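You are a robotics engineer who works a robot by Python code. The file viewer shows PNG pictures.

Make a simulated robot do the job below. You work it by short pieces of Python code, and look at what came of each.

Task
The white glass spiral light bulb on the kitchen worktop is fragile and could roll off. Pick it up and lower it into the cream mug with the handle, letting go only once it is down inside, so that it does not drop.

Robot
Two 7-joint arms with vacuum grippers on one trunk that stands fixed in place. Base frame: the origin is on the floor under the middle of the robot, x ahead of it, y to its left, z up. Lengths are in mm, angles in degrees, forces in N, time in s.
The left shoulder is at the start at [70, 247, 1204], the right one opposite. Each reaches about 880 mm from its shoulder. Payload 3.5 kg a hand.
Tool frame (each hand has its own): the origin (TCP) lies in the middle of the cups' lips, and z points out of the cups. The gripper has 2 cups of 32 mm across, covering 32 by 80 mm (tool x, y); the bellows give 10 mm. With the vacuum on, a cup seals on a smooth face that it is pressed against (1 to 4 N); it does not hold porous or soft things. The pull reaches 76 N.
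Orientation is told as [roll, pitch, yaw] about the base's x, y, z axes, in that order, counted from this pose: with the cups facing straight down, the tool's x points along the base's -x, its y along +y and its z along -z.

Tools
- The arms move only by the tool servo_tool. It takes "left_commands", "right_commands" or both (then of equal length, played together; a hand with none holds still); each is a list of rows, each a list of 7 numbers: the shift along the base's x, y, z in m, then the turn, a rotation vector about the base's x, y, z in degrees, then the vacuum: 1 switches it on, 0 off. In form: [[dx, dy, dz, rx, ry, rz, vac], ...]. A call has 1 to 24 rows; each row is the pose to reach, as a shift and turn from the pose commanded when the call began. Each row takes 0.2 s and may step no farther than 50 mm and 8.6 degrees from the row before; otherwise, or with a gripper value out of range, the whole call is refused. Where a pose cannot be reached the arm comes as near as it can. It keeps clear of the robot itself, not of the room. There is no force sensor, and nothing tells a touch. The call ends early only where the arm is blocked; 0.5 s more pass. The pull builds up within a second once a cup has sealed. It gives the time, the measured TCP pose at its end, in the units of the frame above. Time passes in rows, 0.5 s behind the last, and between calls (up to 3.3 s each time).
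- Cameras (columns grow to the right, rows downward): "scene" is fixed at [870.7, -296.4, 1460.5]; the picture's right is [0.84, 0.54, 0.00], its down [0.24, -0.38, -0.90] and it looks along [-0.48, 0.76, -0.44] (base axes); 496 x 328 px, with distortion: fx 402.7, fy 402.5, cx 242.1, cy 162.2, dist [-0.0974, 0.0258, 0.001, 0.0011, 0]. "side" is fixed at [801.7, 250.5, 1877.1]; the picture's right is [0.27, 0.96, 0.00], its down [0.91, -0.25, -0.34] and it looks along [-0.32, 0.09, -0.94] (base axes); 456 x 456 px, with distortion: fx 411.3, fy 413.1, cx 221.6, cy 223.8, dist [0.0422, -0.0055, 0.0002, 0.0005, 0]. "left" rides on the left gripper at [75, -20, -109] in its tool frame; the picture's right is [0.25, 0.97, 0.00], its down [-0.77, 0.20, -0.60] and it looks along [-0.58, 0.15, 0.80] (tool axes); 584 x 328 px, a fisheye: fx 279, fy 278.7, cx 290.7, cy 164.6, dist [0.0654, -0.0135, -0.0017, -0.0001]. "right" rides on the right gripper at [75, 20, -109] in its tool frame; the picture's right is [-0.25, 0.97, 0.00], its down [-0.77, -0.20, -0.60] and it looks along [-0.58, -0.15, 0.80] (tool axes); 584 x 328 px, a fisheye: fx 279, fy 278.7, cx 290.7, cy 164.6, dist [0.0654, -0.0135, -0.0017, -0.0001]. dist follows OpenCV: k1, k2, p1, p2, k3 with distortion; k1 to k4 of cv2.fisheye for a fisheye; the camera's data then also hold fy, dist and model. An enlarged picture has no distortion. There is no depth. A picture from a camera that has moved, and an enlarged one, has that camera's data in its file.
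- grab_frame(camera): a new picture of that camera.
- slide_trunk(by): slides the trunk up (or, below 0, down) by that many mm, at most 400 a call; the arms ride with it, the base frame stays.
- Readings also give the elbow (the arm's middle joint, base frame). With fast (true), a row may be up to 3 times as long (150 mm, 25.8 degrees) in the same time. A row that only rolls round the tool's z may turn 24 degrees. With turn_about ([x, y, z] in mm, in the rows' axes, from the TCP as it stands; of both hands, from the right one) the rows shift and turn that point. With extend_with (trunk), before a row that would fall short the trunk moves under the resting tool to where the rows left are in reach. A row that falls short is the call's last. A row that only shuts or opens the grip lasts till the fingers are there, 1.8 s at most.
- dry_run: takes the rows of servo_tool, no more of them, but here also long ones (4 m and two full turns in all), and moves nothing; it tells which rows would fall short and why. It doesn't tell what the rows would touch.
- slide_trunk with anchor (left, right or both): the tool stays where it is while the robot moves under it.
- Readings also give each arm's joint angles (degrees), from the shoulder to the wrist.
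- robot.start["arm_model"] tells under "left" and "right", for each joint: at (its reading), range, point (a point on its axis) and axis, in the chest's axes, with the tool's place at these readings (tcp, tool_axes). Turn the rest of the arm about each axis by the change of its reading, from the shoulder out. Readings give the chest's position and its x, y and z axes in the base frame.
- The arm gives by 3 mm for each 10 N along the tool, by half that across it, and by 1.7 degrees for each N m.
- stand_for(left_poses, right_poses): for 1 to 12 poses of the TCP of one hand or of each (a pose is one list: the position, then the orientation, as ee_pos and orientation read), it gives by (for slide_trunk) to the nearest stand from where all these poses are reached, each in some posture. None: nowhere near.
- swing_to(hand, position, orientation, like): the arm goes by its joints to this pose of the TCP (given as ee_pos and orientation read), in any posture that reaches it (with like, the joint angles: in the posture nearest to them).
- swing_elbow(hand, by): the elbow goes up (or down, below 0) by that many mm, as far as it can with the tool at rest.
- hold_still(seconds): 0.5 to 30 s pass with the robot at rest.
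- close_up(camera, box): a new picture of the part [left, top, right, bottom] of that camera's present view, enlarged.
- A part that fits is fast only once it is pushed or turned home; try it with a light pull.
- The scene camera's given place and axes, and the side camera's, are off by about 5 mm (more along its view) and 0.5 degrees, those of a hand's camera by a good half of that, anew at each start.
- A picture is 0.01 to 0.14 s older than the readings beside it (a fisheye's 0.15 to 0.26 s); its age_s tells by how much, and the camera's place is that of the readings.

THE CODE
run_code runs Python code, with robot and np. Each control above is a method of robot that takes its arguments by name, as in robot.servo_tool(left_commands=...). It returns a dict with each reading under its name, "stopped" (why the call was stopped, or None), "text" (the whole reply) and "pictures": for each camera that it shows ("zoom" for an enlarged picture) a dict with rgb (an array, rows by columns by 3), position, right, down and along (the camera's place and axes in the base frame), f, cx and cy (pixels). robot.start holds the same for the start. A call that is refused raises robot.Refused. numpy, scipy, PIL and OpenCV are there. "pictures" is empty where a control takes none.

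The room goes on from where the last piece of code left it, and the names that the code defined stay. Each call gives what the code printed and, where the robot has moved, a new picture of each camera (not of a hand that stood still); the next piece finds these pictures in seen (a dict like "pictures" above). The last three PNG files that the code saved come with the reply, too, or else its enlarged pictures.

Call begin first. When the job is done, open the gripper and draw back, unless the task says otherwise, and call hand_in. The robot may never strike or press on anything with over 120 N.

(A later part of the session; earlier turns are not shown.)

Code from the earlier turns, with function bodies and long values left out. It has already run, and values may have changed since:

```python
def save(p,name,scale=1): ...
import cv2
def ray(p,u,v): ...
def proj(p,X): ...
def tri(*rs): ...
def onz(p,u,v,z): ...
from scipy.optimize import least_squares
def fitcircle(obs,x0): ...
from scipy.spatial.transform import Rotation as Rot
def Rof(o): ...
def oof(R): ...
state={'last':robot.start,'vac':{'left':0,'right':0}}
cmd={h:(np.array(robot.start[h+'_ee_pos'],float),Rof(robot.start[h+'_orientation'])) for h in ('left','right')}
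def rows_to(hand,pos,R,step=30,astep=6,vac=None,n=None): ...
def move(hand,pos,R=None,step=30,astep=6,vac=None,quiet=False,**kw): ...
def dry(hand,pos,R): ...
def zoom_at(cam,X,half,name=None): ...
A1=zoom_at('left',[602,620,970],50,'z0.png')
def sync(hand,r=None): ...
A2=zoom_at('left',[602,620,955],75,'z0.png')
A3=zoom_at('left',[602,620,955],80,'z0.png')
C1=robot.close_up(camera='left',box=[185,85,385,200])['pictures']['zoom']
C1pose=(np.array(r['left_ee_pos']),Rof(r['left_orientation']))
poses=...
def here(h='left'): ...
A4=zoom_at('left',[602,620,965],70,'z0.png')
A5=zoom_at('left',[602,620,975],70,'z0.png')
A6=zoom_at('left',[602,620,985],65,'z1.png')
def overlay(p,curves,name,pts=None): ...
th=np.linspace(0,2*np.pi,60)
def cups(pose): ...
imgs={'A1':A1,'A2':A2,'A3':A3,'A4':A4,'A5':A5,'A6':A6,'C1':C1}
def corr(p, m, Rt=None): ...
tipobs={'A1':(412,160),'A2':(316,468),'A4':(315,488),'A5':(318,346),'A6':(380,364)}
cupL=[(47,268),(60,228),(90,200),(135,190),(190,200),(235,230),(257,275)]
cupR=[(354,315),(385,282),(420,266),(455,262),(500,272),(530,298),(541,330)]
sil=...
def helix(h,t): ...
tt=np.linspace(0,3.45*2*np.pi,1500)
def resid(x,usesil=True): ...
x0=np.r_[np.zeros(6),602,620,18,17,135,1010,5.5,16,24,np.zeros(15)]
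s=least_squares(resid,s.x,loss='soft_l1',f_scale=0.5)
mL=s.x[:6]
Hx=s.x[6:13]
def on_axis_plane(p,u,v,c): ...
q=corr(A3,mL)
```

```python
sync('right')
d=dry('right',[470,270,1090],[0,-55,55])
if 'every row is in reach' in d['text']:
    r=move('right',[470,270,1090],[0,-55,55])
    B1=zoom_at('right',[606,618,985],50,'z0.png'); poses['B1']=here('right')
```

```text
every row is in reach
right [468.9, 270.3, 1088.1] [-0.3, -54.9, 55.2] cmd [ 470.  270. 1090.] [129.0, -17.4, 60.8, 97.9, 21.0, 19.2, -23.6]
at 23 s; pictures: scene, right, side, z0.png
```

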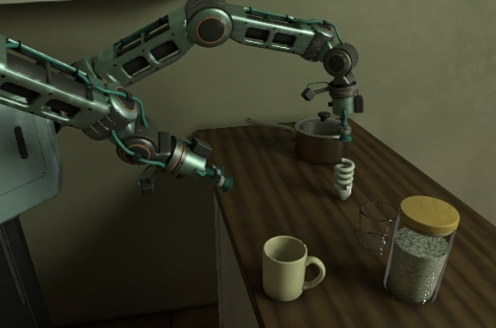

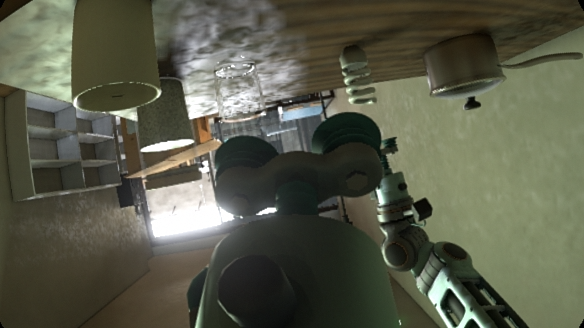

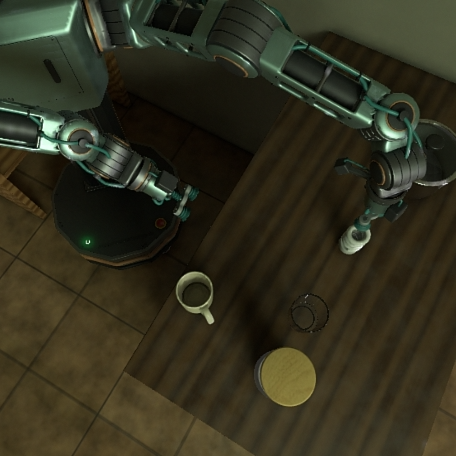

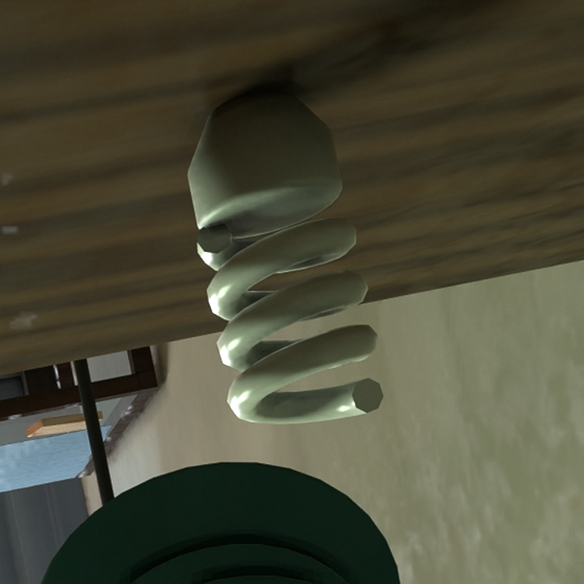

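```python
def upright(p,X,halfmm,size=500,gain=1.5):
    o=np.array(p['position'],float); a=np.array(X,float)-o; D=np.linalg.norm(a); a/=D
    rt=np.cross(a,[0,0,1]); rt/=np.linalg.norm(rt); dn=np.cross(a,rt)
    f=size/2/(halfmm/D)
    K2=np.array([[f,0,size/2],[0,f,size/2],[0,0,1]]); K1=np.array([[p['f'],0,p['cx']],[0,p['f'],p['cy']],[0,0,1]])
    C1_=np.stack([p['right'],p['down'],p['along']],1); C2=np.stack([rt,dn,a],1)
    Hm=K2@C2.T@C1_@np.linalg.inv(K1)
    im=cv2.warpPerspective(np.asarray(p['rgb']).astype(np.uint8),Hm,(size,size),flags=cv2.INTER_CUBIC)
    im=(255*(im/255.)**(1/gain)).astype(np.uint8)
    return dict(rgb=im,position=o,right=rt,down=dn,along=a,f=f,cx=size/2,cy=size/2)
def view(cam,X,halfmm,size=500):
    p=robot.grab_frame(camera=cam)['pictures'][cam]
    D=np.linalg.norm(np.array(X)-p['position'])
    half=max(12,p['f']*halfmm/D*1.25)
    u,v=proj(p,X)[0]; H,W=p['rgb'].shape[:2]
    box=[int(max(0,u-half)),int(max(0,v-half)),int(min(W,u+half)),int(min(H,v+half))]
    z=robot.close_up(camera=cam,box=box)['pictures']['zoom']
    return upright(z,X,halfmm,size)
def views(X,halfmm=75,cams=('right','scene','left'),name='z0.png'):
    vs={c:view(c,X,halfmm) for c in cams}
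    save(np.hstack([v['rgb'] for v in vs.values()]),name); return vs
def cup_pose(c,R,s=-1): return np.array(c,float)-s*24*R[:,1]
def settle(hand,target,R=None,n=2,tol=0.7):
    for i in range(n):
        r=robot.hold_still(seconds=0.5); state['last']=r
        e=np.array(target)-np.array(r[hand+'_ee_pos'])
        if np.linalg.norm(e)<tol: break
        move(hand,cmd[hand][0]+e,quiet=True)
    r=state['last']; print('settled',r[hand+'_ee_pos'],r[hand+'_orientation'],'target',np.round(target,1))
r=move('right',[480,260,1080],[0,-52,36])
Rg=Rof([14,0,13]); top=np.array([606.0,618.3,1015.3]); zt=Rg[:,2]
r=move('left',cup_pose(top+[0,0,50],Rg),Rg)
r=move('left',cup_pose(top+[0,0,18],Rg),Rg,step=10)
settle('left',cup_pose(top+[0,0,18],Rg))
V=views([606,618,985])
```

```text
right [478.8, 260.8, 1078.2] [0.3, -52.2, 35.7] cmd [ 480.  260. 1080.] [110.2, -18.1, 82.7, 90.6, 60.9, 31.2, -17.8]
left [601.7, 644.2, 1070.4] [13.9, 0.0, 12.8] cmd [ 600.8  641.  1071.1] [115.7, 23.4, -46.9, 42.2, -45.8, -60.9, 16.2]
left [601.6, 642.1, 1038.9] [13.8, 0.0, 12.8] cmd [ 600.8  641.  1039.1] [112.9, 22.7, -47.4, 44.0, -45.0, -56.7, 16.0]
settled [599.2, 640.8, 1040.5] [13.8, -0.1, 12.9] target [ 600.8  641.  1039.1]
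at 30 s; pictures: scene, right, left, side, z0.png
```

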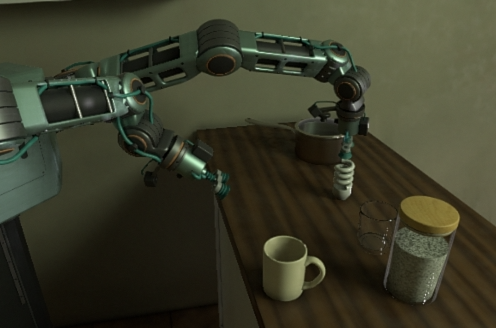

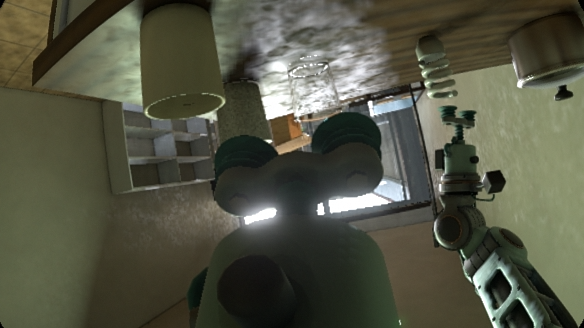

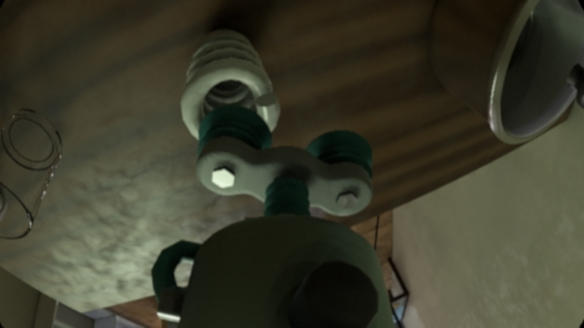

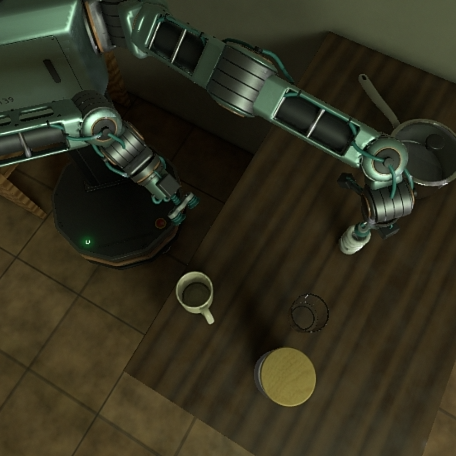

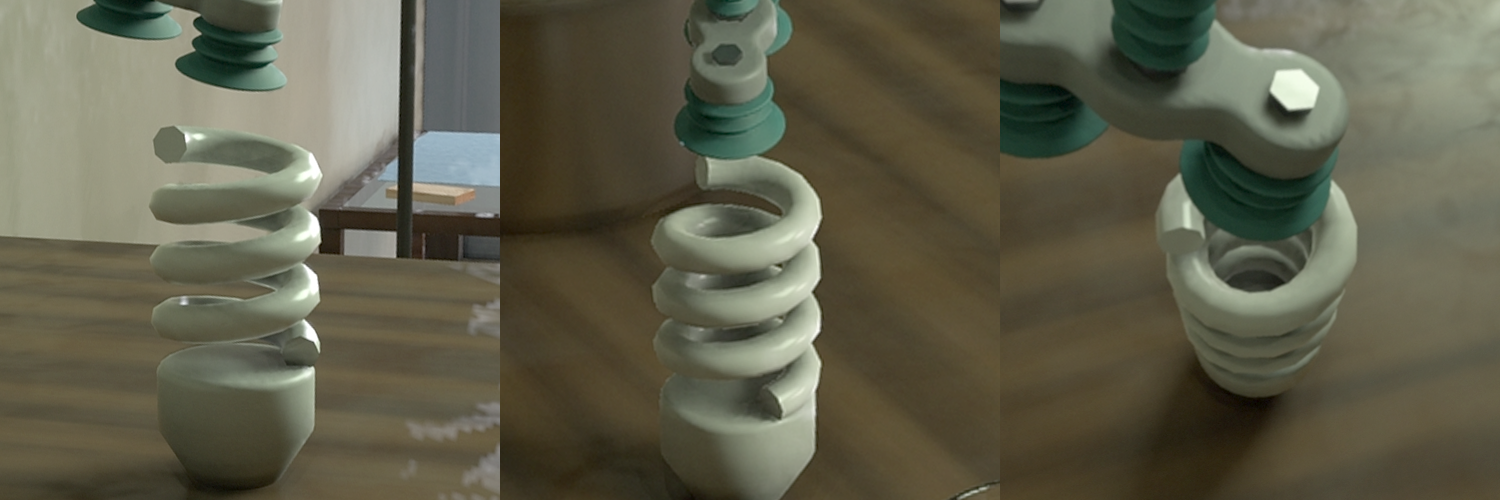

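```python
def cupnow(s=-1,h='left'):
    P,R=here(h); return P+s*24*R[:,1]
r=move('left',cmd['left'][0]+[1.6,0,-14],step=3)
print(cupnow().round(1))
V=views([606,618,985])
```

```text
left [601.5, 641.7, 1026.2] [13.8, 0.0, 12.9] cmd [ 599.3  638.8 1025.1] [111.8, 22.2, -47.8, 45.2, -44.6, -54.7, 15.8]
[ 606.7  619.  1020.5]
at 31 s; pictures: scene, left, side, z0.png
```

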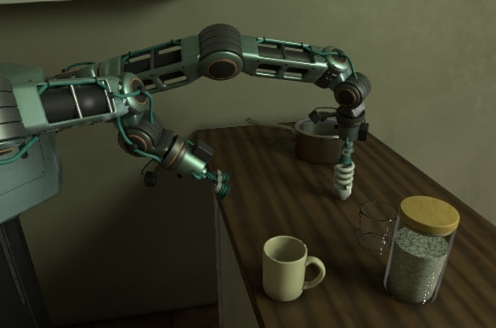

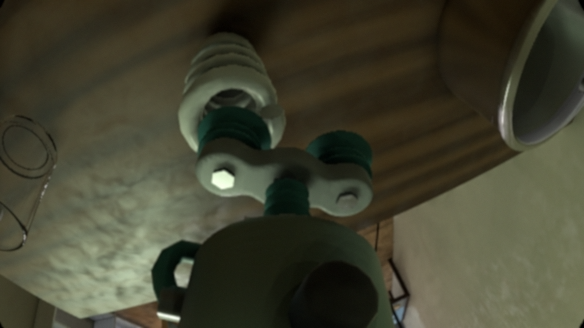

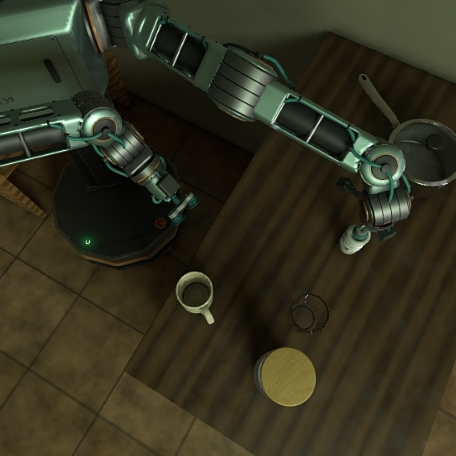

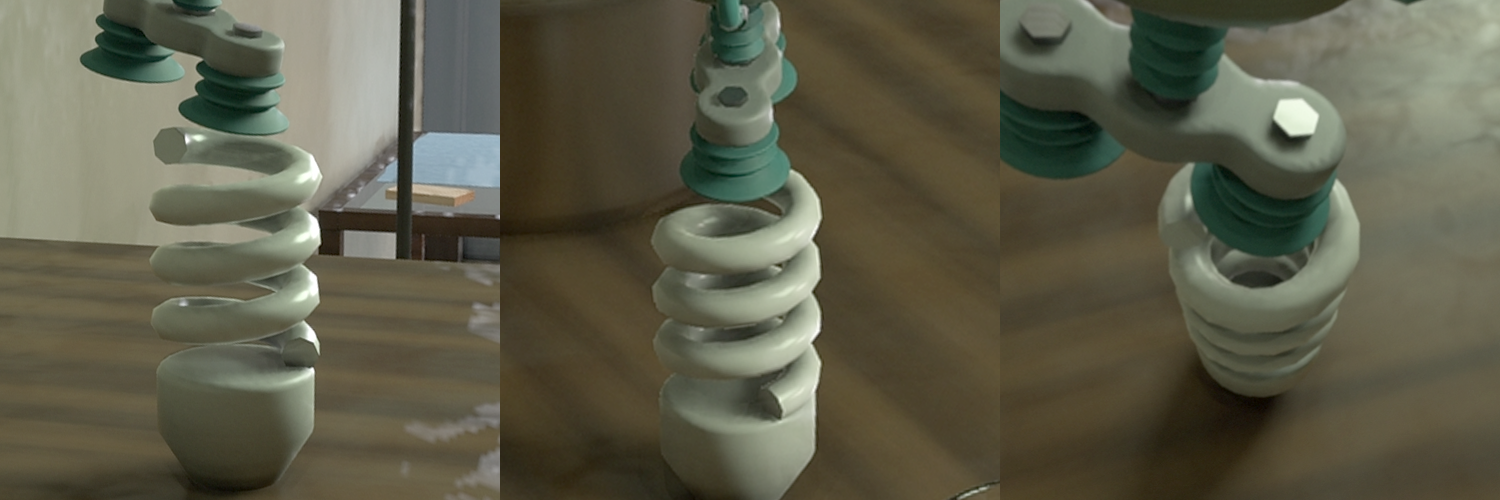

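```python
r=move('left',cmd['left'][0]+[0,0,-5],step=1,vac=1)
print(cupnow().round(1)); print(r['text'])
V=views([606,618,985])
```

```text
left [599.1, 641.0, 1021.8] [12.3, -0.2, 12.8] cmd [ 599.3  638.8 1020.1] [111.7, 23.3, -46.5, 44.7, -44.9, -55.0, 15.7]
[ 604.3  618.1 1016.7]
t: 32.5
left_ee_pos: [599.1, 641.0, 1021.8]
left_orientation: [12.3, -0.2, 12.8]
left_joint angles: [111.7, 23.3, -46.5, 44.7, -44.9, -55.0, 15.7]
left_elbow: [375.2, 406.7, 1302.2]
right_ee_pos: [479.7, 260.7, 1079.6]
right_orientation: [0.1, -52.2, 35.8]
right_joint angles: [110.3, -18.2, 82.8, 90.6, 61.0, 31.1, -17.7]
right_elbow: [382.7, -104.4, 1316.0]
left joints allow a turn about the tool's z of: [210.0, -250.0]
trunk travel left (down, up): [-700.0, 140.0]
chest position: [0.5, 0.3, 1204.4]
chest axes: [[1.0, 0.0, 0.0], [0.0, 1.0, -0.0003], [0.0, 0.0003, 1.0]]
at 33 s; pictures: scene, left, side, z0.png
```

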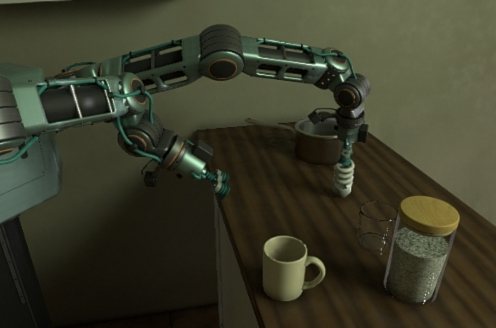

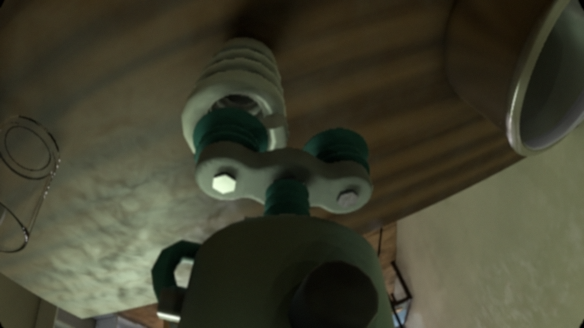

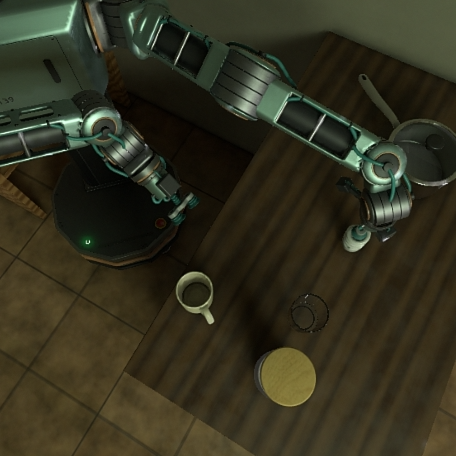

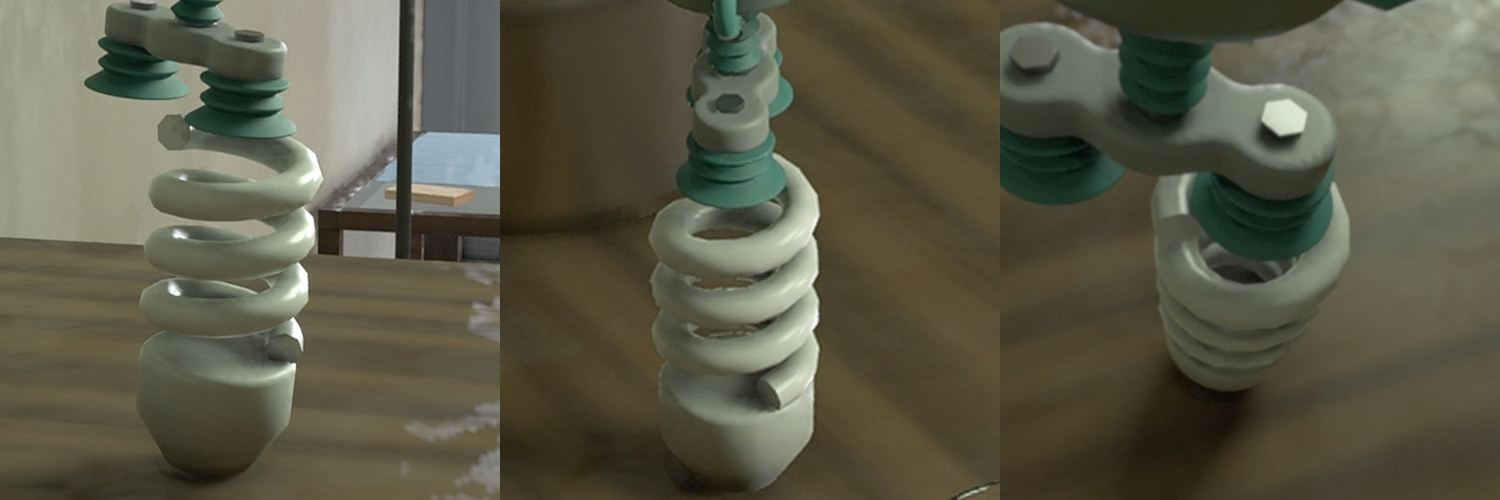

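```python
r=robot.hold_still(seconds=1.0); state['last']=r
print(r['left_ee_pos'],r['left_orientation'])
V=views([606,620,965],halfmm=85)
V2=views([606,620,1020],halfmm=45,name='z1.png')
```

```text
[599.3, 640.8, 1021.8] [12.2, -0.2, 12.8]
at 34 s; pictures: scene, side, z0.png, z1.png
```

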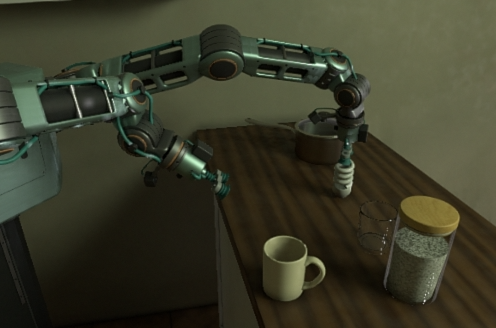

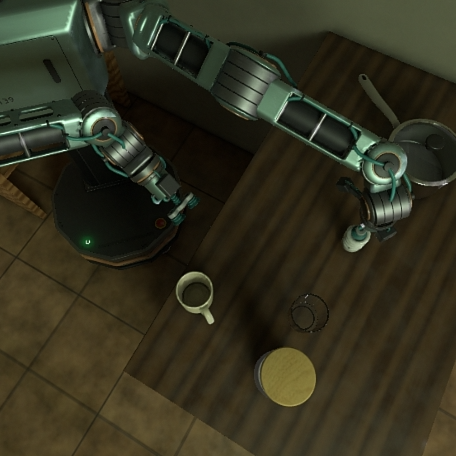

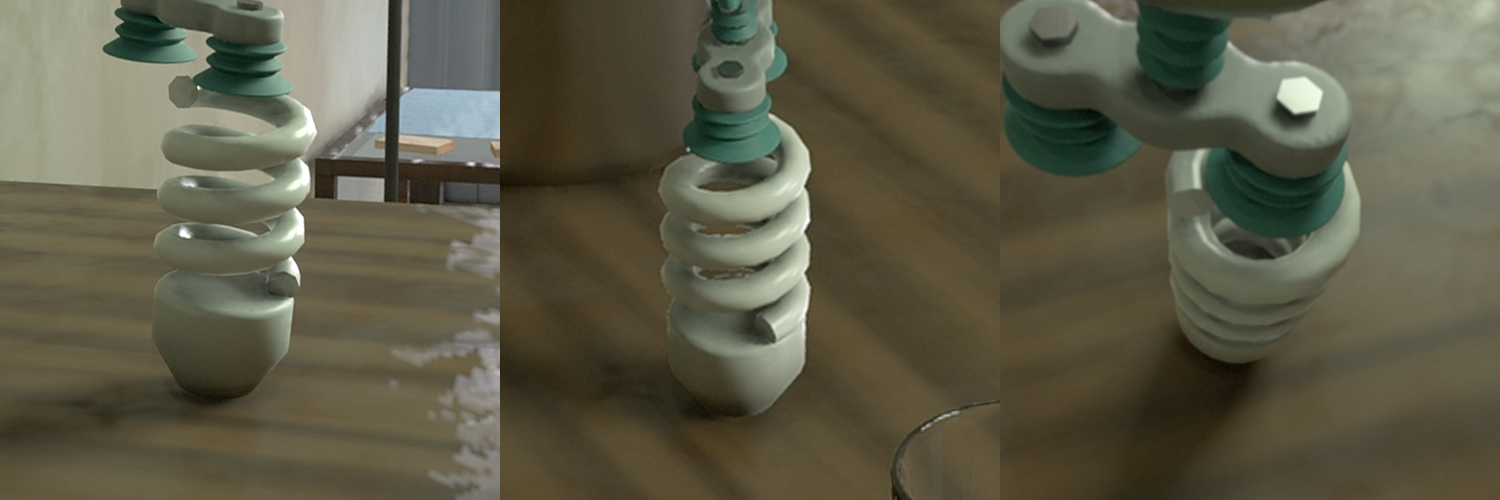

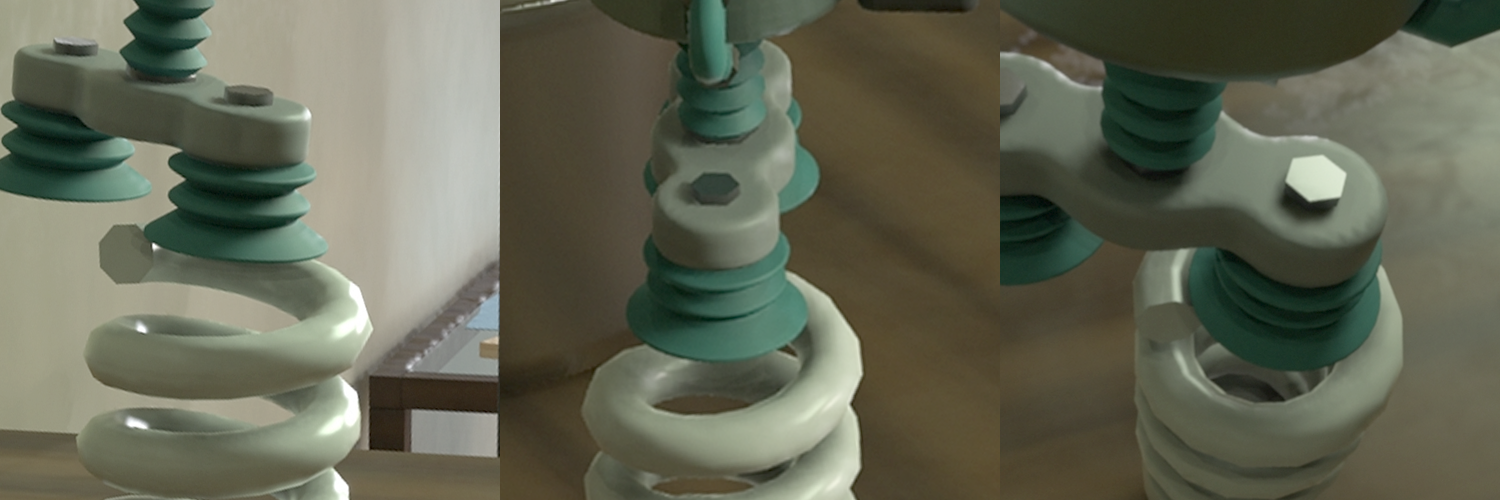

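```python
r=move('left',cmd['left'][0]+[0,0,6],step=1)
print(cupnow().round(1))
V=views([606,620,965],halfmm=85)
```

```text
left [600.3, 640.6, 1027.0] [12.3, -0.2, 12.8] cmd [ 599.3  638.8 1026.1] [112.3, 23.3, -46.5, 44.8, -45.1, -55.5, 15.6]
[ 605.5  617.7 1021.9]
at 35 s; pictures: scene, left, side, z0.png
```

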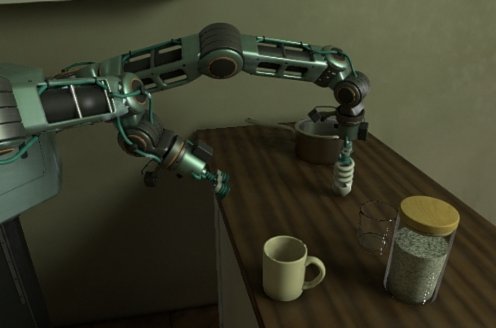

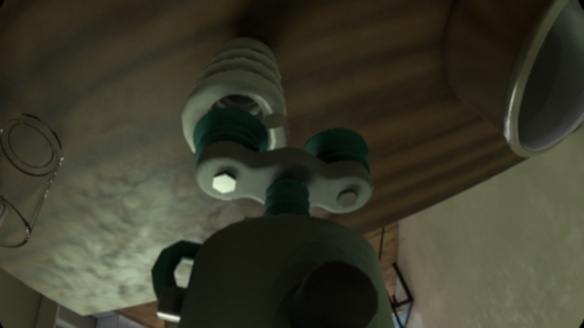

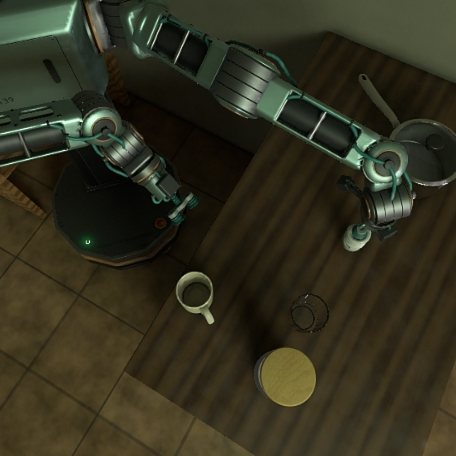

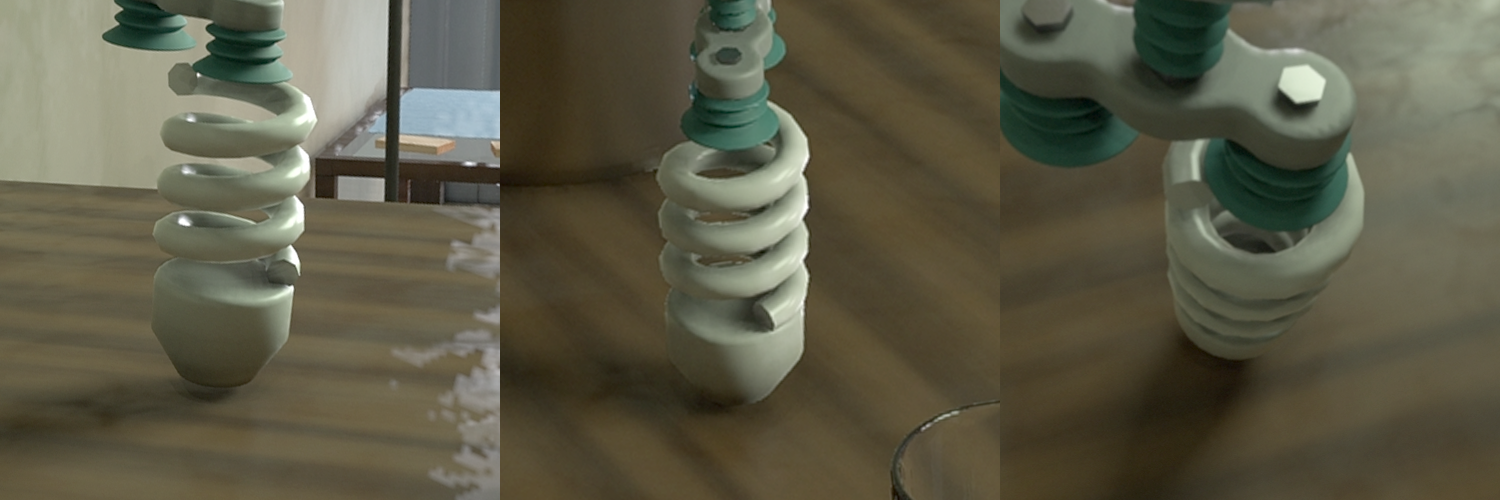

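```python
L0=view('left',cupnow()+[0,0,-30],70)
mug=np.array([630,236,1000.])
M1=zoom_at('right',mug+[0,0,-45],75,'z0.png'); poses['M1']=here('right')
CR=robot.close_up(camera='right',box=[200,90,400,200])['pictures']['zoom']; poses['CR']=here('right'); save(CR,'z1.png')
d=dry('right',[600,220,1130],[0,-20,20])
d2=dry('right',[670,250,1130],[0,-10,20])
if 'every row is in reach' in d['text']:
    move('right',[520,230,1150],[0,-35,25],quiet=True)
    r=move('right',[600,220,1130],[0,-20,20])
    M2=zoom_at('right',mug+[0,0,-20],75,'z2.png'); poses['M2']=here('right')
```

```text
right hand would fall short: row 1 (row 1: joint 2 at its end (1 is at the shoulder); short by 55.0 mm and 14.0 degrees; no clear posture reaches the last pose from here; it does with the tool turned by [13.0, -7.0, 4.0] degrees about the base axes; with extend_with the robot looks for a place from which the rows are in reach)
right hand would fall short: row 1 (row 1: the arm would meet the robot's body; short by 122.0 mm and 28.0 degrees; no clear posture reaches the last pose from here; with extend_with the robot looks for a place from which the rows are in reach)
at 35 s; pictures: scene, side, z0.png, z1.png
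```

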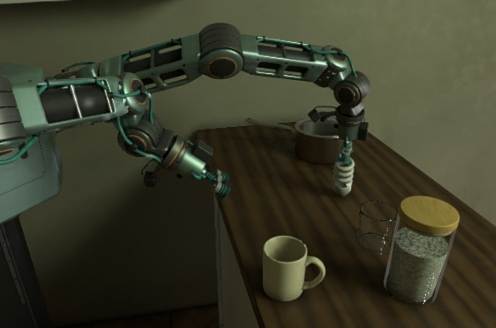

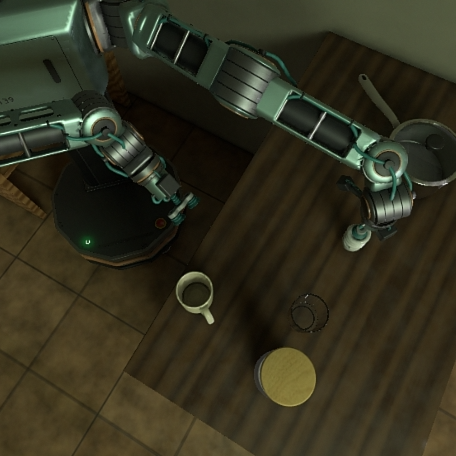

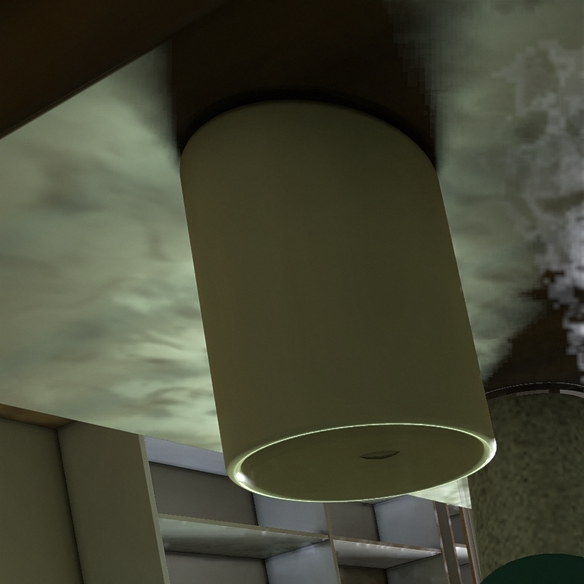

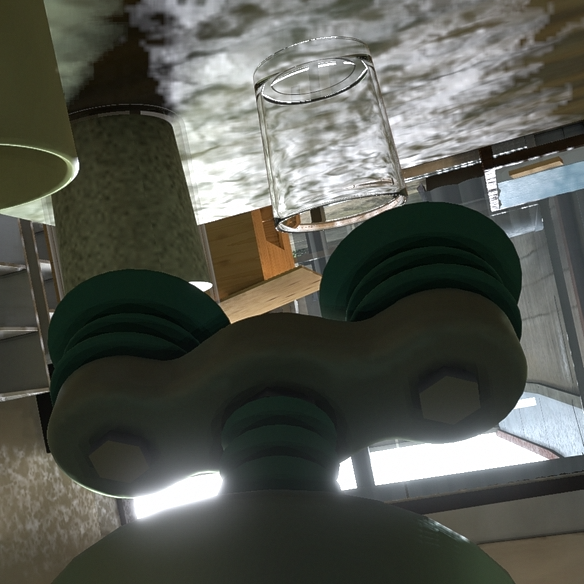

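```python
for pos,o in [([620,250,1140],[0,-35,50]),([600,230,1140],[0,-30,50]),([590,200,1140],[0,-25,50]),([620,210,1150],[0,-30,60]),([570,210,1130],[0,-30,45])]:
    print(pos,o); dry('right',pos,o)
```

```text
[620, 250, 1140] [0, -35, 50]
right hand would fall short: row 1 (row 1: the arm would meet the robot's body; short by 6.0 mm and 1.0 degrees; the last pose is in reach with the trunk moved by 50.0 mm; with extend_with the robot looks for a place from which the rows are in reach)
[600, 230, 1140] [0, -30, 50]
every row is in reach
[590, 200, 1140] [0, -25, 50]
every row is in reach
[620, 210, 1150] [0, -30, 60]
every row is in reach
[570, 210, 1130] [0, -30, 45]
every row is in reach
at 35 s; pictures: scene, side
```

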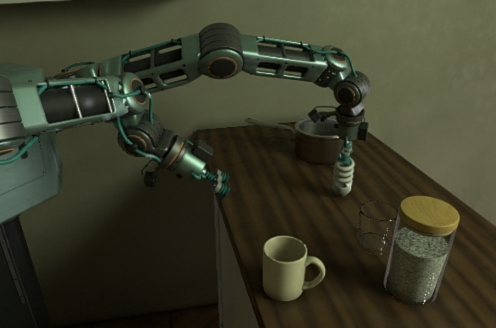

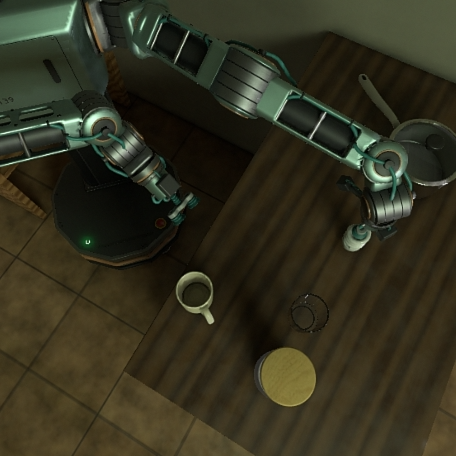

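```python
r=move('left',cmd['left'][0]+[0,0,8],step=2)
move('right',[520,230,1140],[0,-38,45],quiet=True)
r=move('right',[600,228,1140],[0,-30,52])
M2=zoom_at('right',mug+[0,0,-20],70,'z0.png'); poses['M2']=here('right')
r=move('right',[600,160,1110],[0,-32,70])
M3=zoom_at('right',mug+[0,0,-30],70,'z1.png'); poses['M3']=here('right')
L1=view('left',cupnow()+[0,0,-30],70); save(np.hstack([L0['rgb'],L1['rgb']]),'z2.png')
```

```text
left [599.4, 640.6, 1034.0] [13.8, -0.1, 12.9] cmd [ 599.3  638.8 1034.1] [112.7, 22.1, -47.9, 45.4, -44.7, -55.5, 15.6]
right [599.6, 229.5, 1138.2] [-0.1, -30.1, 52.0] cmd [ 600.  228. 1140.] [115.5, -21.2, 77.9, 46.8, 60.3, -21.2, -62.8]
right [599.8, 162.6, 1108.4] [0.1, -32.2, 69.8] cmd [ 600.  160. 1110.] [110.6, -3.6, 80.2, 66.7, 53.6, -20.2, -78.0]
at 40 s; pictures: scene, right, left, side, z0.png, z1.png, z2.png
```

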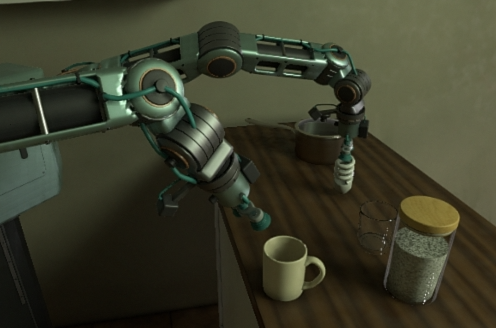

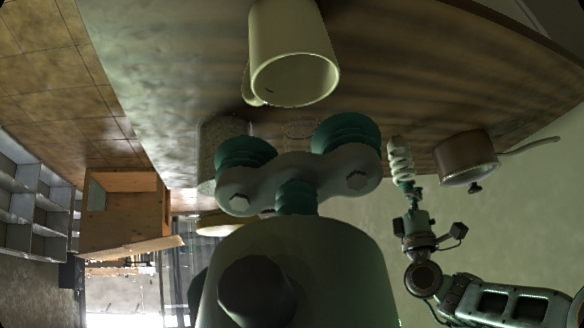

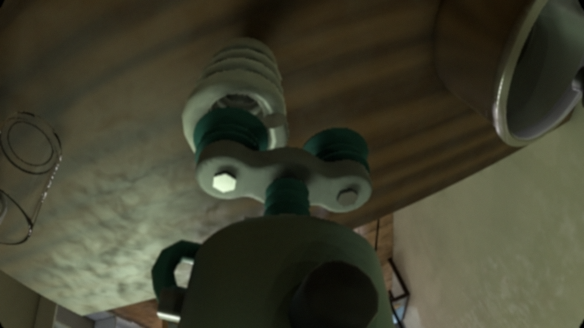

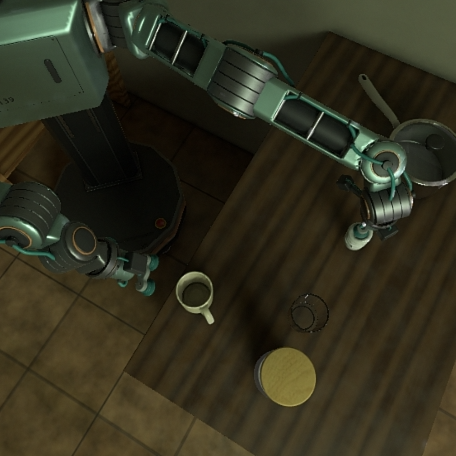

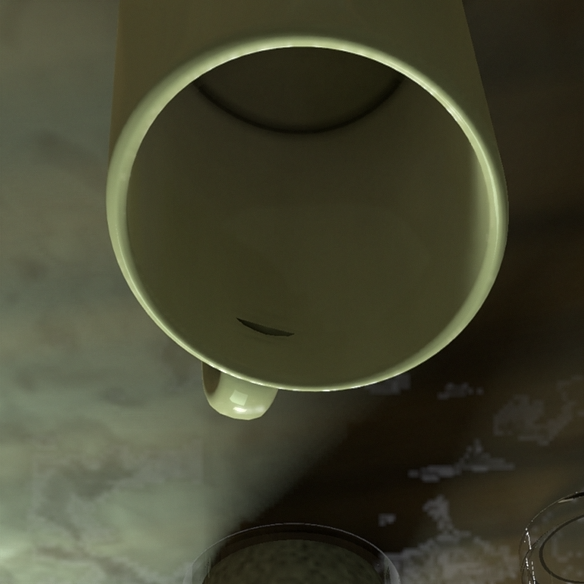

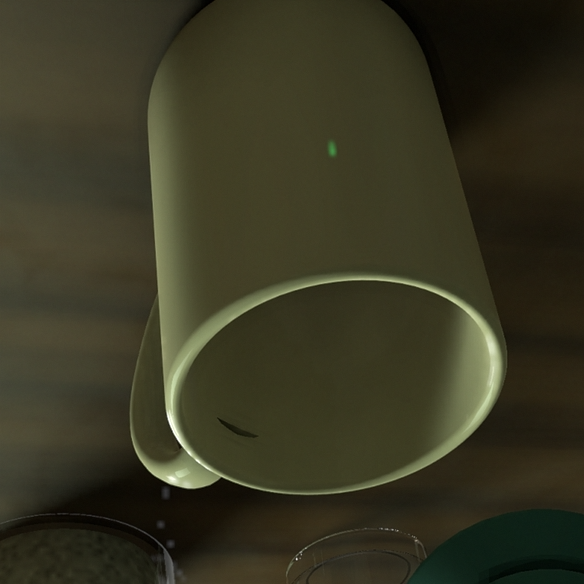

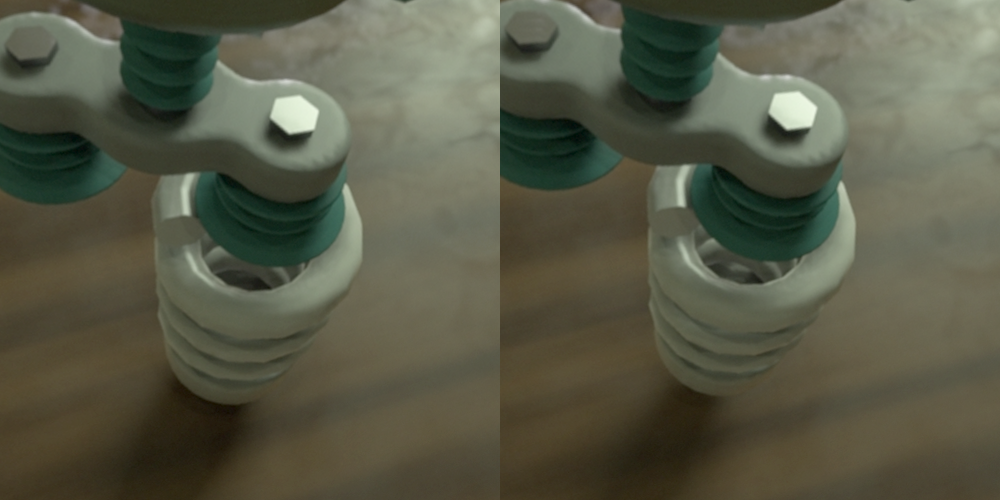

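```python
rim={'M1':[(226,468),(240,487),(290,500),(340,502),(400,496),(460,480),(490,462),(496,446)],
'M2':[(107,205),(120,270),(160,332),(230,374),(320,391),(400,375),(470,322),(502,255),(508,215),(150,125),(220,66),(305,47),(390,67),(460,128)],
'M3':[(165,410),(180,448),(230,482),(305,495),(400,475),(470,432),(500,390),(507,360),(215,335),(290,292),(365,280),(440,296)]}
body={'M1':[(181,170),(203,320),(222,450),(438,180),(465,305),(493,430)],'M3':[(148,130),(157,290),(432,70),(470,215),(500,325)],'M2':[(117,40),(110,150),(468,20),(500,160)]}
imgs.update(M1=M1,M2=M2,M3=M3,CR=CR,B1=B1)
cL=[(48,335),(62,300),(95,276),(135,269),(180,280),(212,300),(230,322)];cR=[(320,295),(330,255),(370,217),(430,202),(480,214),(510,243),(522,280)]
ta=np.linspace(0,2*np.pi,1440)
tip0=helix(Hx,np.array([0.]))[0]
def ring(c,Rr,z,t=ta): return np.stack([c[0]+Rr*np.cos(t),c[1]+Rr*np.sin(t),z+0*t],1)
def res2(x):
    m=x[:6];cx,cy,z,Rm,a=x[6:11]; dP=x[11:].reshape(-1,3)
    r=list(m[:3]/3*0.4)+list(m[3:]/0.35*0.4)+list(dP.ravel()/0.8*0.4)
    P,R=poses['CR']; q=corr(CR,m)
    for s,pts in ((-1,cL),(1,cR)):
        for u,v in pts:
            o,d=ray(q,u,v); o=R.T@(o-P); d=R.T@d
            X=o+d*(0-o[2])/d[2]; r.append(np.hypot(X[0],X[1]-s*24.1)-16.3)
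    G=ring((cx,cy),Rm,z)
    for i,k in enumerate(rim):
        q=corr(imgs[k],m); q['position']=q['position']+dP[i]
        for u,v in rim[k]:
            o,d=ray(q,u,v); r.append(np.linalg.norm(np.cross(G-o,d),axis=1).min()-a)
        for u,v in body[k]:
            o,d=ray(q,u,v); n=np.cross(d,[0,0,1]); n/=np.linalg.norm(n); r.append(abs((np.r_[cx,cy,0]-o)@n)-(Rm+a))
    o,d=ray(corr(B1,m),370,396); r+=list(np.cross(tip0-o,d)*0.3)
    return np.array(r)
s=least_squares(res2,np.r_[np.zeros(6),630,236,1000,38,2,np.zeros(9)],loss='soft_l1',f_scale=0.5,diff_step=1e-4)
print(s.x.round(2),s.fun.std(),abs(s.fun).max(),s.fun[-3:]/0.3)
mR=s.x[:6]; MG=s.x[6:11]
q=corr(M2,mR)
def hit_cyl(p,u,v,c,Rr,far=True):
    o,d=ray(p,u,v); a=d[:2]@d[:2]; b=2*(o[:2]-c[:2])@d[:2]; cc=(o[:2]-c[:2])@(o[:2]-c[:2])-Rr**2
    D=b*b-4*a*cc
    if D<0: return None
    return (o+d*(-b+(1 if far else -1)*np.sqrt(D))/(2*a)).round(1)
for uv in [(197,85),(240,119),(305,133),(360,118),(403,78)]: print([hit_cyl(q,*uv,MG,MG[3]-MG[4]-e) for e in (0,2)])
print('outer bottom',hit_cyl(corr(M1,mR),300,100,MG,MG[3]+MG[4]-3,False))
overlay(q,[(ring(MG,MG[3],MG[2],th),(255,0,0)),(ring(MG,MG[3]-MG[4],912,th),(255,255,0))],'z0.png')
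overlay(corr(M1,mR),[(ring(MG,MG[3],MG[2],th),(255,0,0)),(ring(MG,MG[3]+MG[4],905,th),(255,255,0))],'z1.png')
```

```text
[ 4.10000e-01  1.38000e+00  3.08000e+00  3.50000e-01 -7.80000e-01
 -2.70000e-01  6.26740e+02  2.32080e+02  1.00694e+03  3.75000e+01
  1.71000e+00  9.00000e-02 -1.80000e-01  1.07000e+00 -6.40000e-01
  1.07000e+00 -7.60000e-01  4.70000e-01 -8.00000e-01 -2.10000e-01] 0.48957614024112434 1.9805834579981791 [ 1.05049906 -0.36330009  0.76440586]
[array([661.4, 223.2, 917.8]), array([659. , 221.9, 922.4])]
[array([662.3, 235.8, 918.7]), array([660.4, 234.7, 922.2])]
[array([656.4, 252.2, 917.6]), array([654.7, 251. , 920.7])]
[array([645.3, 262.7, 916.2]), array([643.7, 261.3, 919.6])]
[array([631.6, 267.5, 913.2]), array([629.9, 265.7, 917.5])]
outer bottom [590.8 227.5 913.6]
at 40 s; pictures: z0.png, z1.png
```

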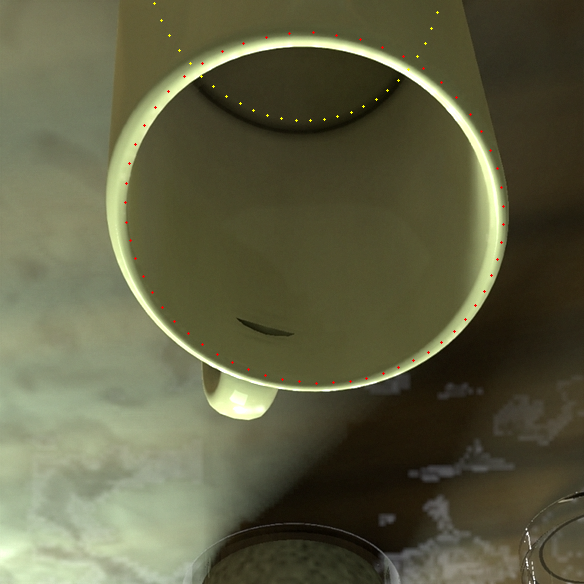

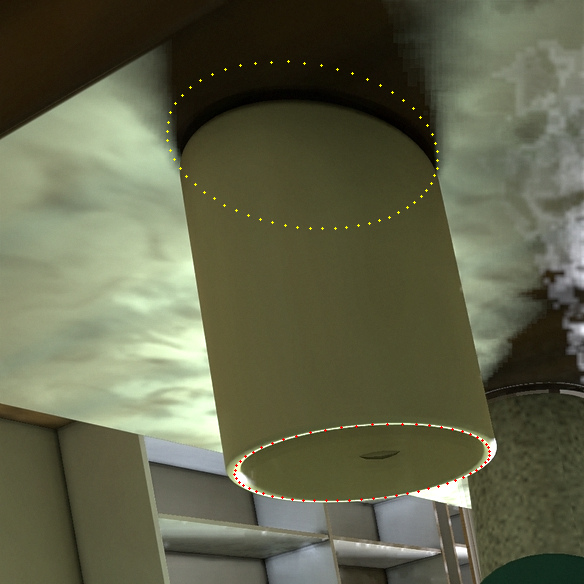

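```python
d=dry('right',[550,50,1080],[0,-50,45])
if 'every row is in reach' in d['text']:
    r=move('right',[550,50,1080],[0,-50,45])
def smooth(hand,pos,R=None,n=20,vac=None,quiet=False):
    if R is None: R=cmd[hand][1]
    p0,Ra=cmd[hand]; d=np.array(pos,float)-p0; rv=Rot.from_matrix(R@Ra.T).as_rotvec(degrees=True)
    v=state['vac'][hand] if vac is None else vac
    w=(1-np.cos(np.pi*np.arange(1,n+1)/n))/2
    rows=[[float(a) for a in [*(d*k/1000),*(rv*k),v]] for k in w]
    r=robot.servo_tool(**{hand+'_commands':rows}); state['last']=r; state['vac'][hand]=v
    cmd[hand]=(p0+d,R)
    if r['stopped'] or 'short' in r['text']: print('!!',r['text']); sync(hand,r)
    if not quiet: print(hand,r[hand+'_ee_pos'],r[hand+'_orientation'],'cmd',cmd[hand][0].round(1),r[hand+'_joint angles'])
    return r
ax=np.array([np.cos(np.radians(20)),np.sin(np.radians(20)),0])
Rv=Rot.from_rotvec(-8.4*ax,degrees=True).as_matrix()@cmd['left'][1]
c0=cmd['left'][0]-24*cmd['left'][1][:,1]
r=smooth('left',cup_pose(c0+[0,0,8],Rv),Rv,n=12)
print(cupnow().round(1))
V=views(cupnow()+[0,0,-50],halfmm=85)
```

```text
every row is in reach
right [548.8, 50.7, 1078.4] [0.0, -50.2, 45.2] cmd [ 550.   50. 1080.] [102.9, 22.5, 84.9, 113.4, 48.8, 24.9, -49.1]
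left [600.4, 643.0, 1040.2] [6.0, -1.1, 13.0] cmd [ 599.1  639.3 1038.7] [114.4, 29.0, -39.3, 40.4, -45.7, -61.1, 14.8]
[ 605.8  619.8 1037.7]
at 45 s; pictures: scene, right, left, side, z0.png
```

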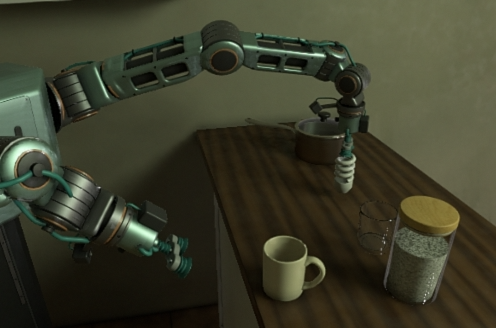

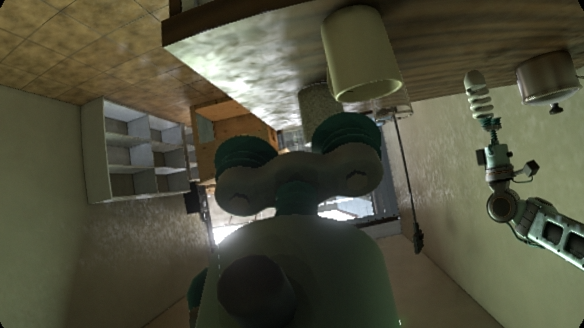

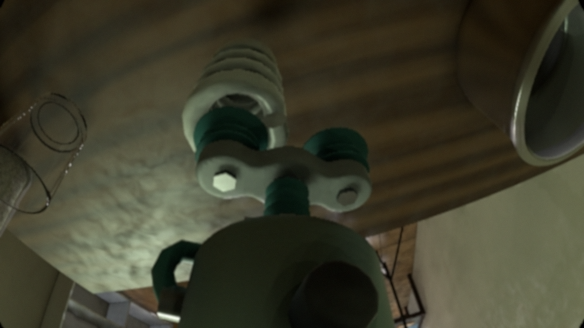

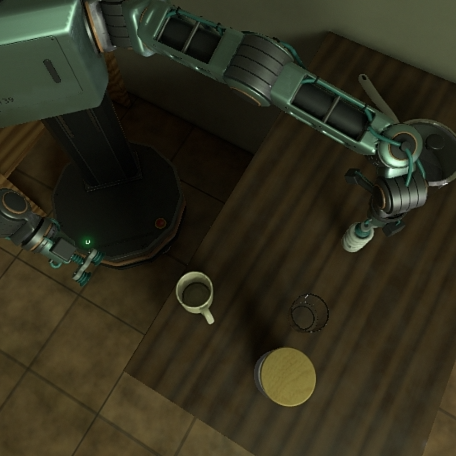

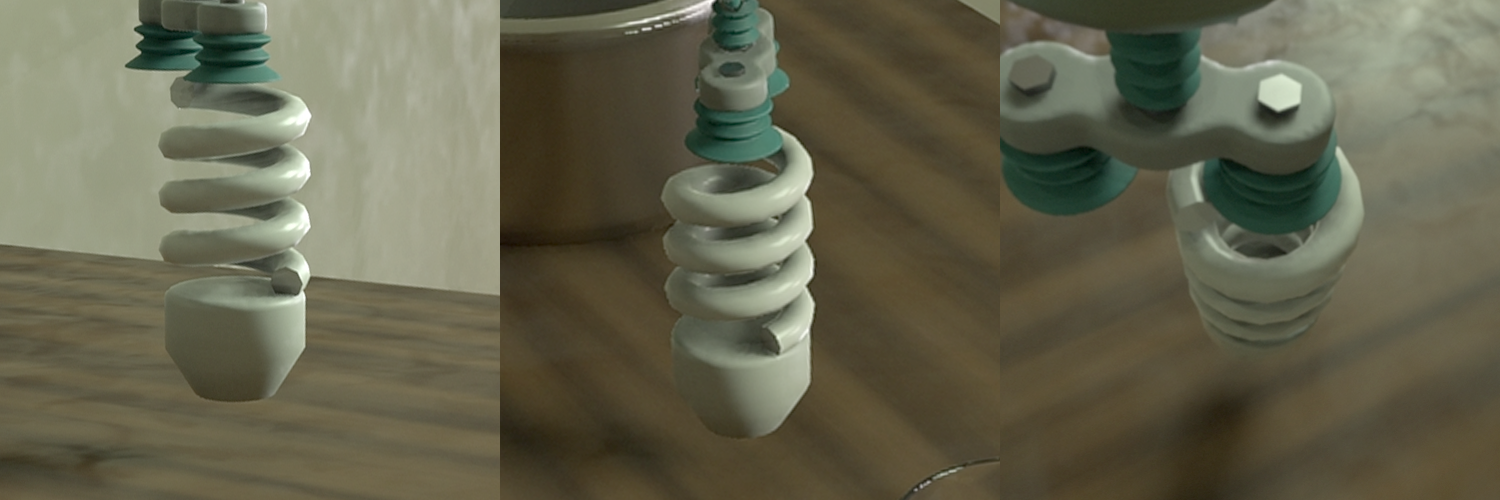

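```python
d=dry('right',[580,0,1080],[0,-50,20])
if 'every row is in reach' in d['text']:
    r=move('right',[580,0,1080],[0,-50,20])
for c in ([606,420,1060],[620,330,1150],[627,232,1150],[627,232,1020]): dry('left',cup_pose(c,Rv),Rv)
r=smooth('left',cup_pose([608,420,1065],Rv),Rv,n=20)
r=smooth('left',cup_pose([618,335,1150],Rv),Rv,n=16)
print(cupnow().round(1))
V=views(cupnow()+[0,0,-50],halfmm=85)
```

```text
every row is in reach
right [581.1, -0.4, 1080.6] [0.1, -50.1, 19.7] cmd [ 580.    0. 1080.] [107.3, 17.8, 82.3, 111.7, 66.8, 33.7, -18.7]
every row is in reach
every row is in reach
every row is in reach
every row is in reach
left [604.3, 448.0, 1068.1] [5.8, -0.9, 12.9] cmd [ 602.6  443.3 1067.4] [126.4, -0.6, -44.1, 76.0, -45.7, -47.2, 21.9]
left [613.2, 362.0, 1151.5] [5.7, -0.8, 12.9] cmd [ 612.6  358.3 1152.4] [135.9, -5.9, -36.2, 75.0, -46.7, -58.1, 31.4]
[ 618.6  338.7 1149.1]
at 55 s; pictures: scene, right, left, side, z0.png
```

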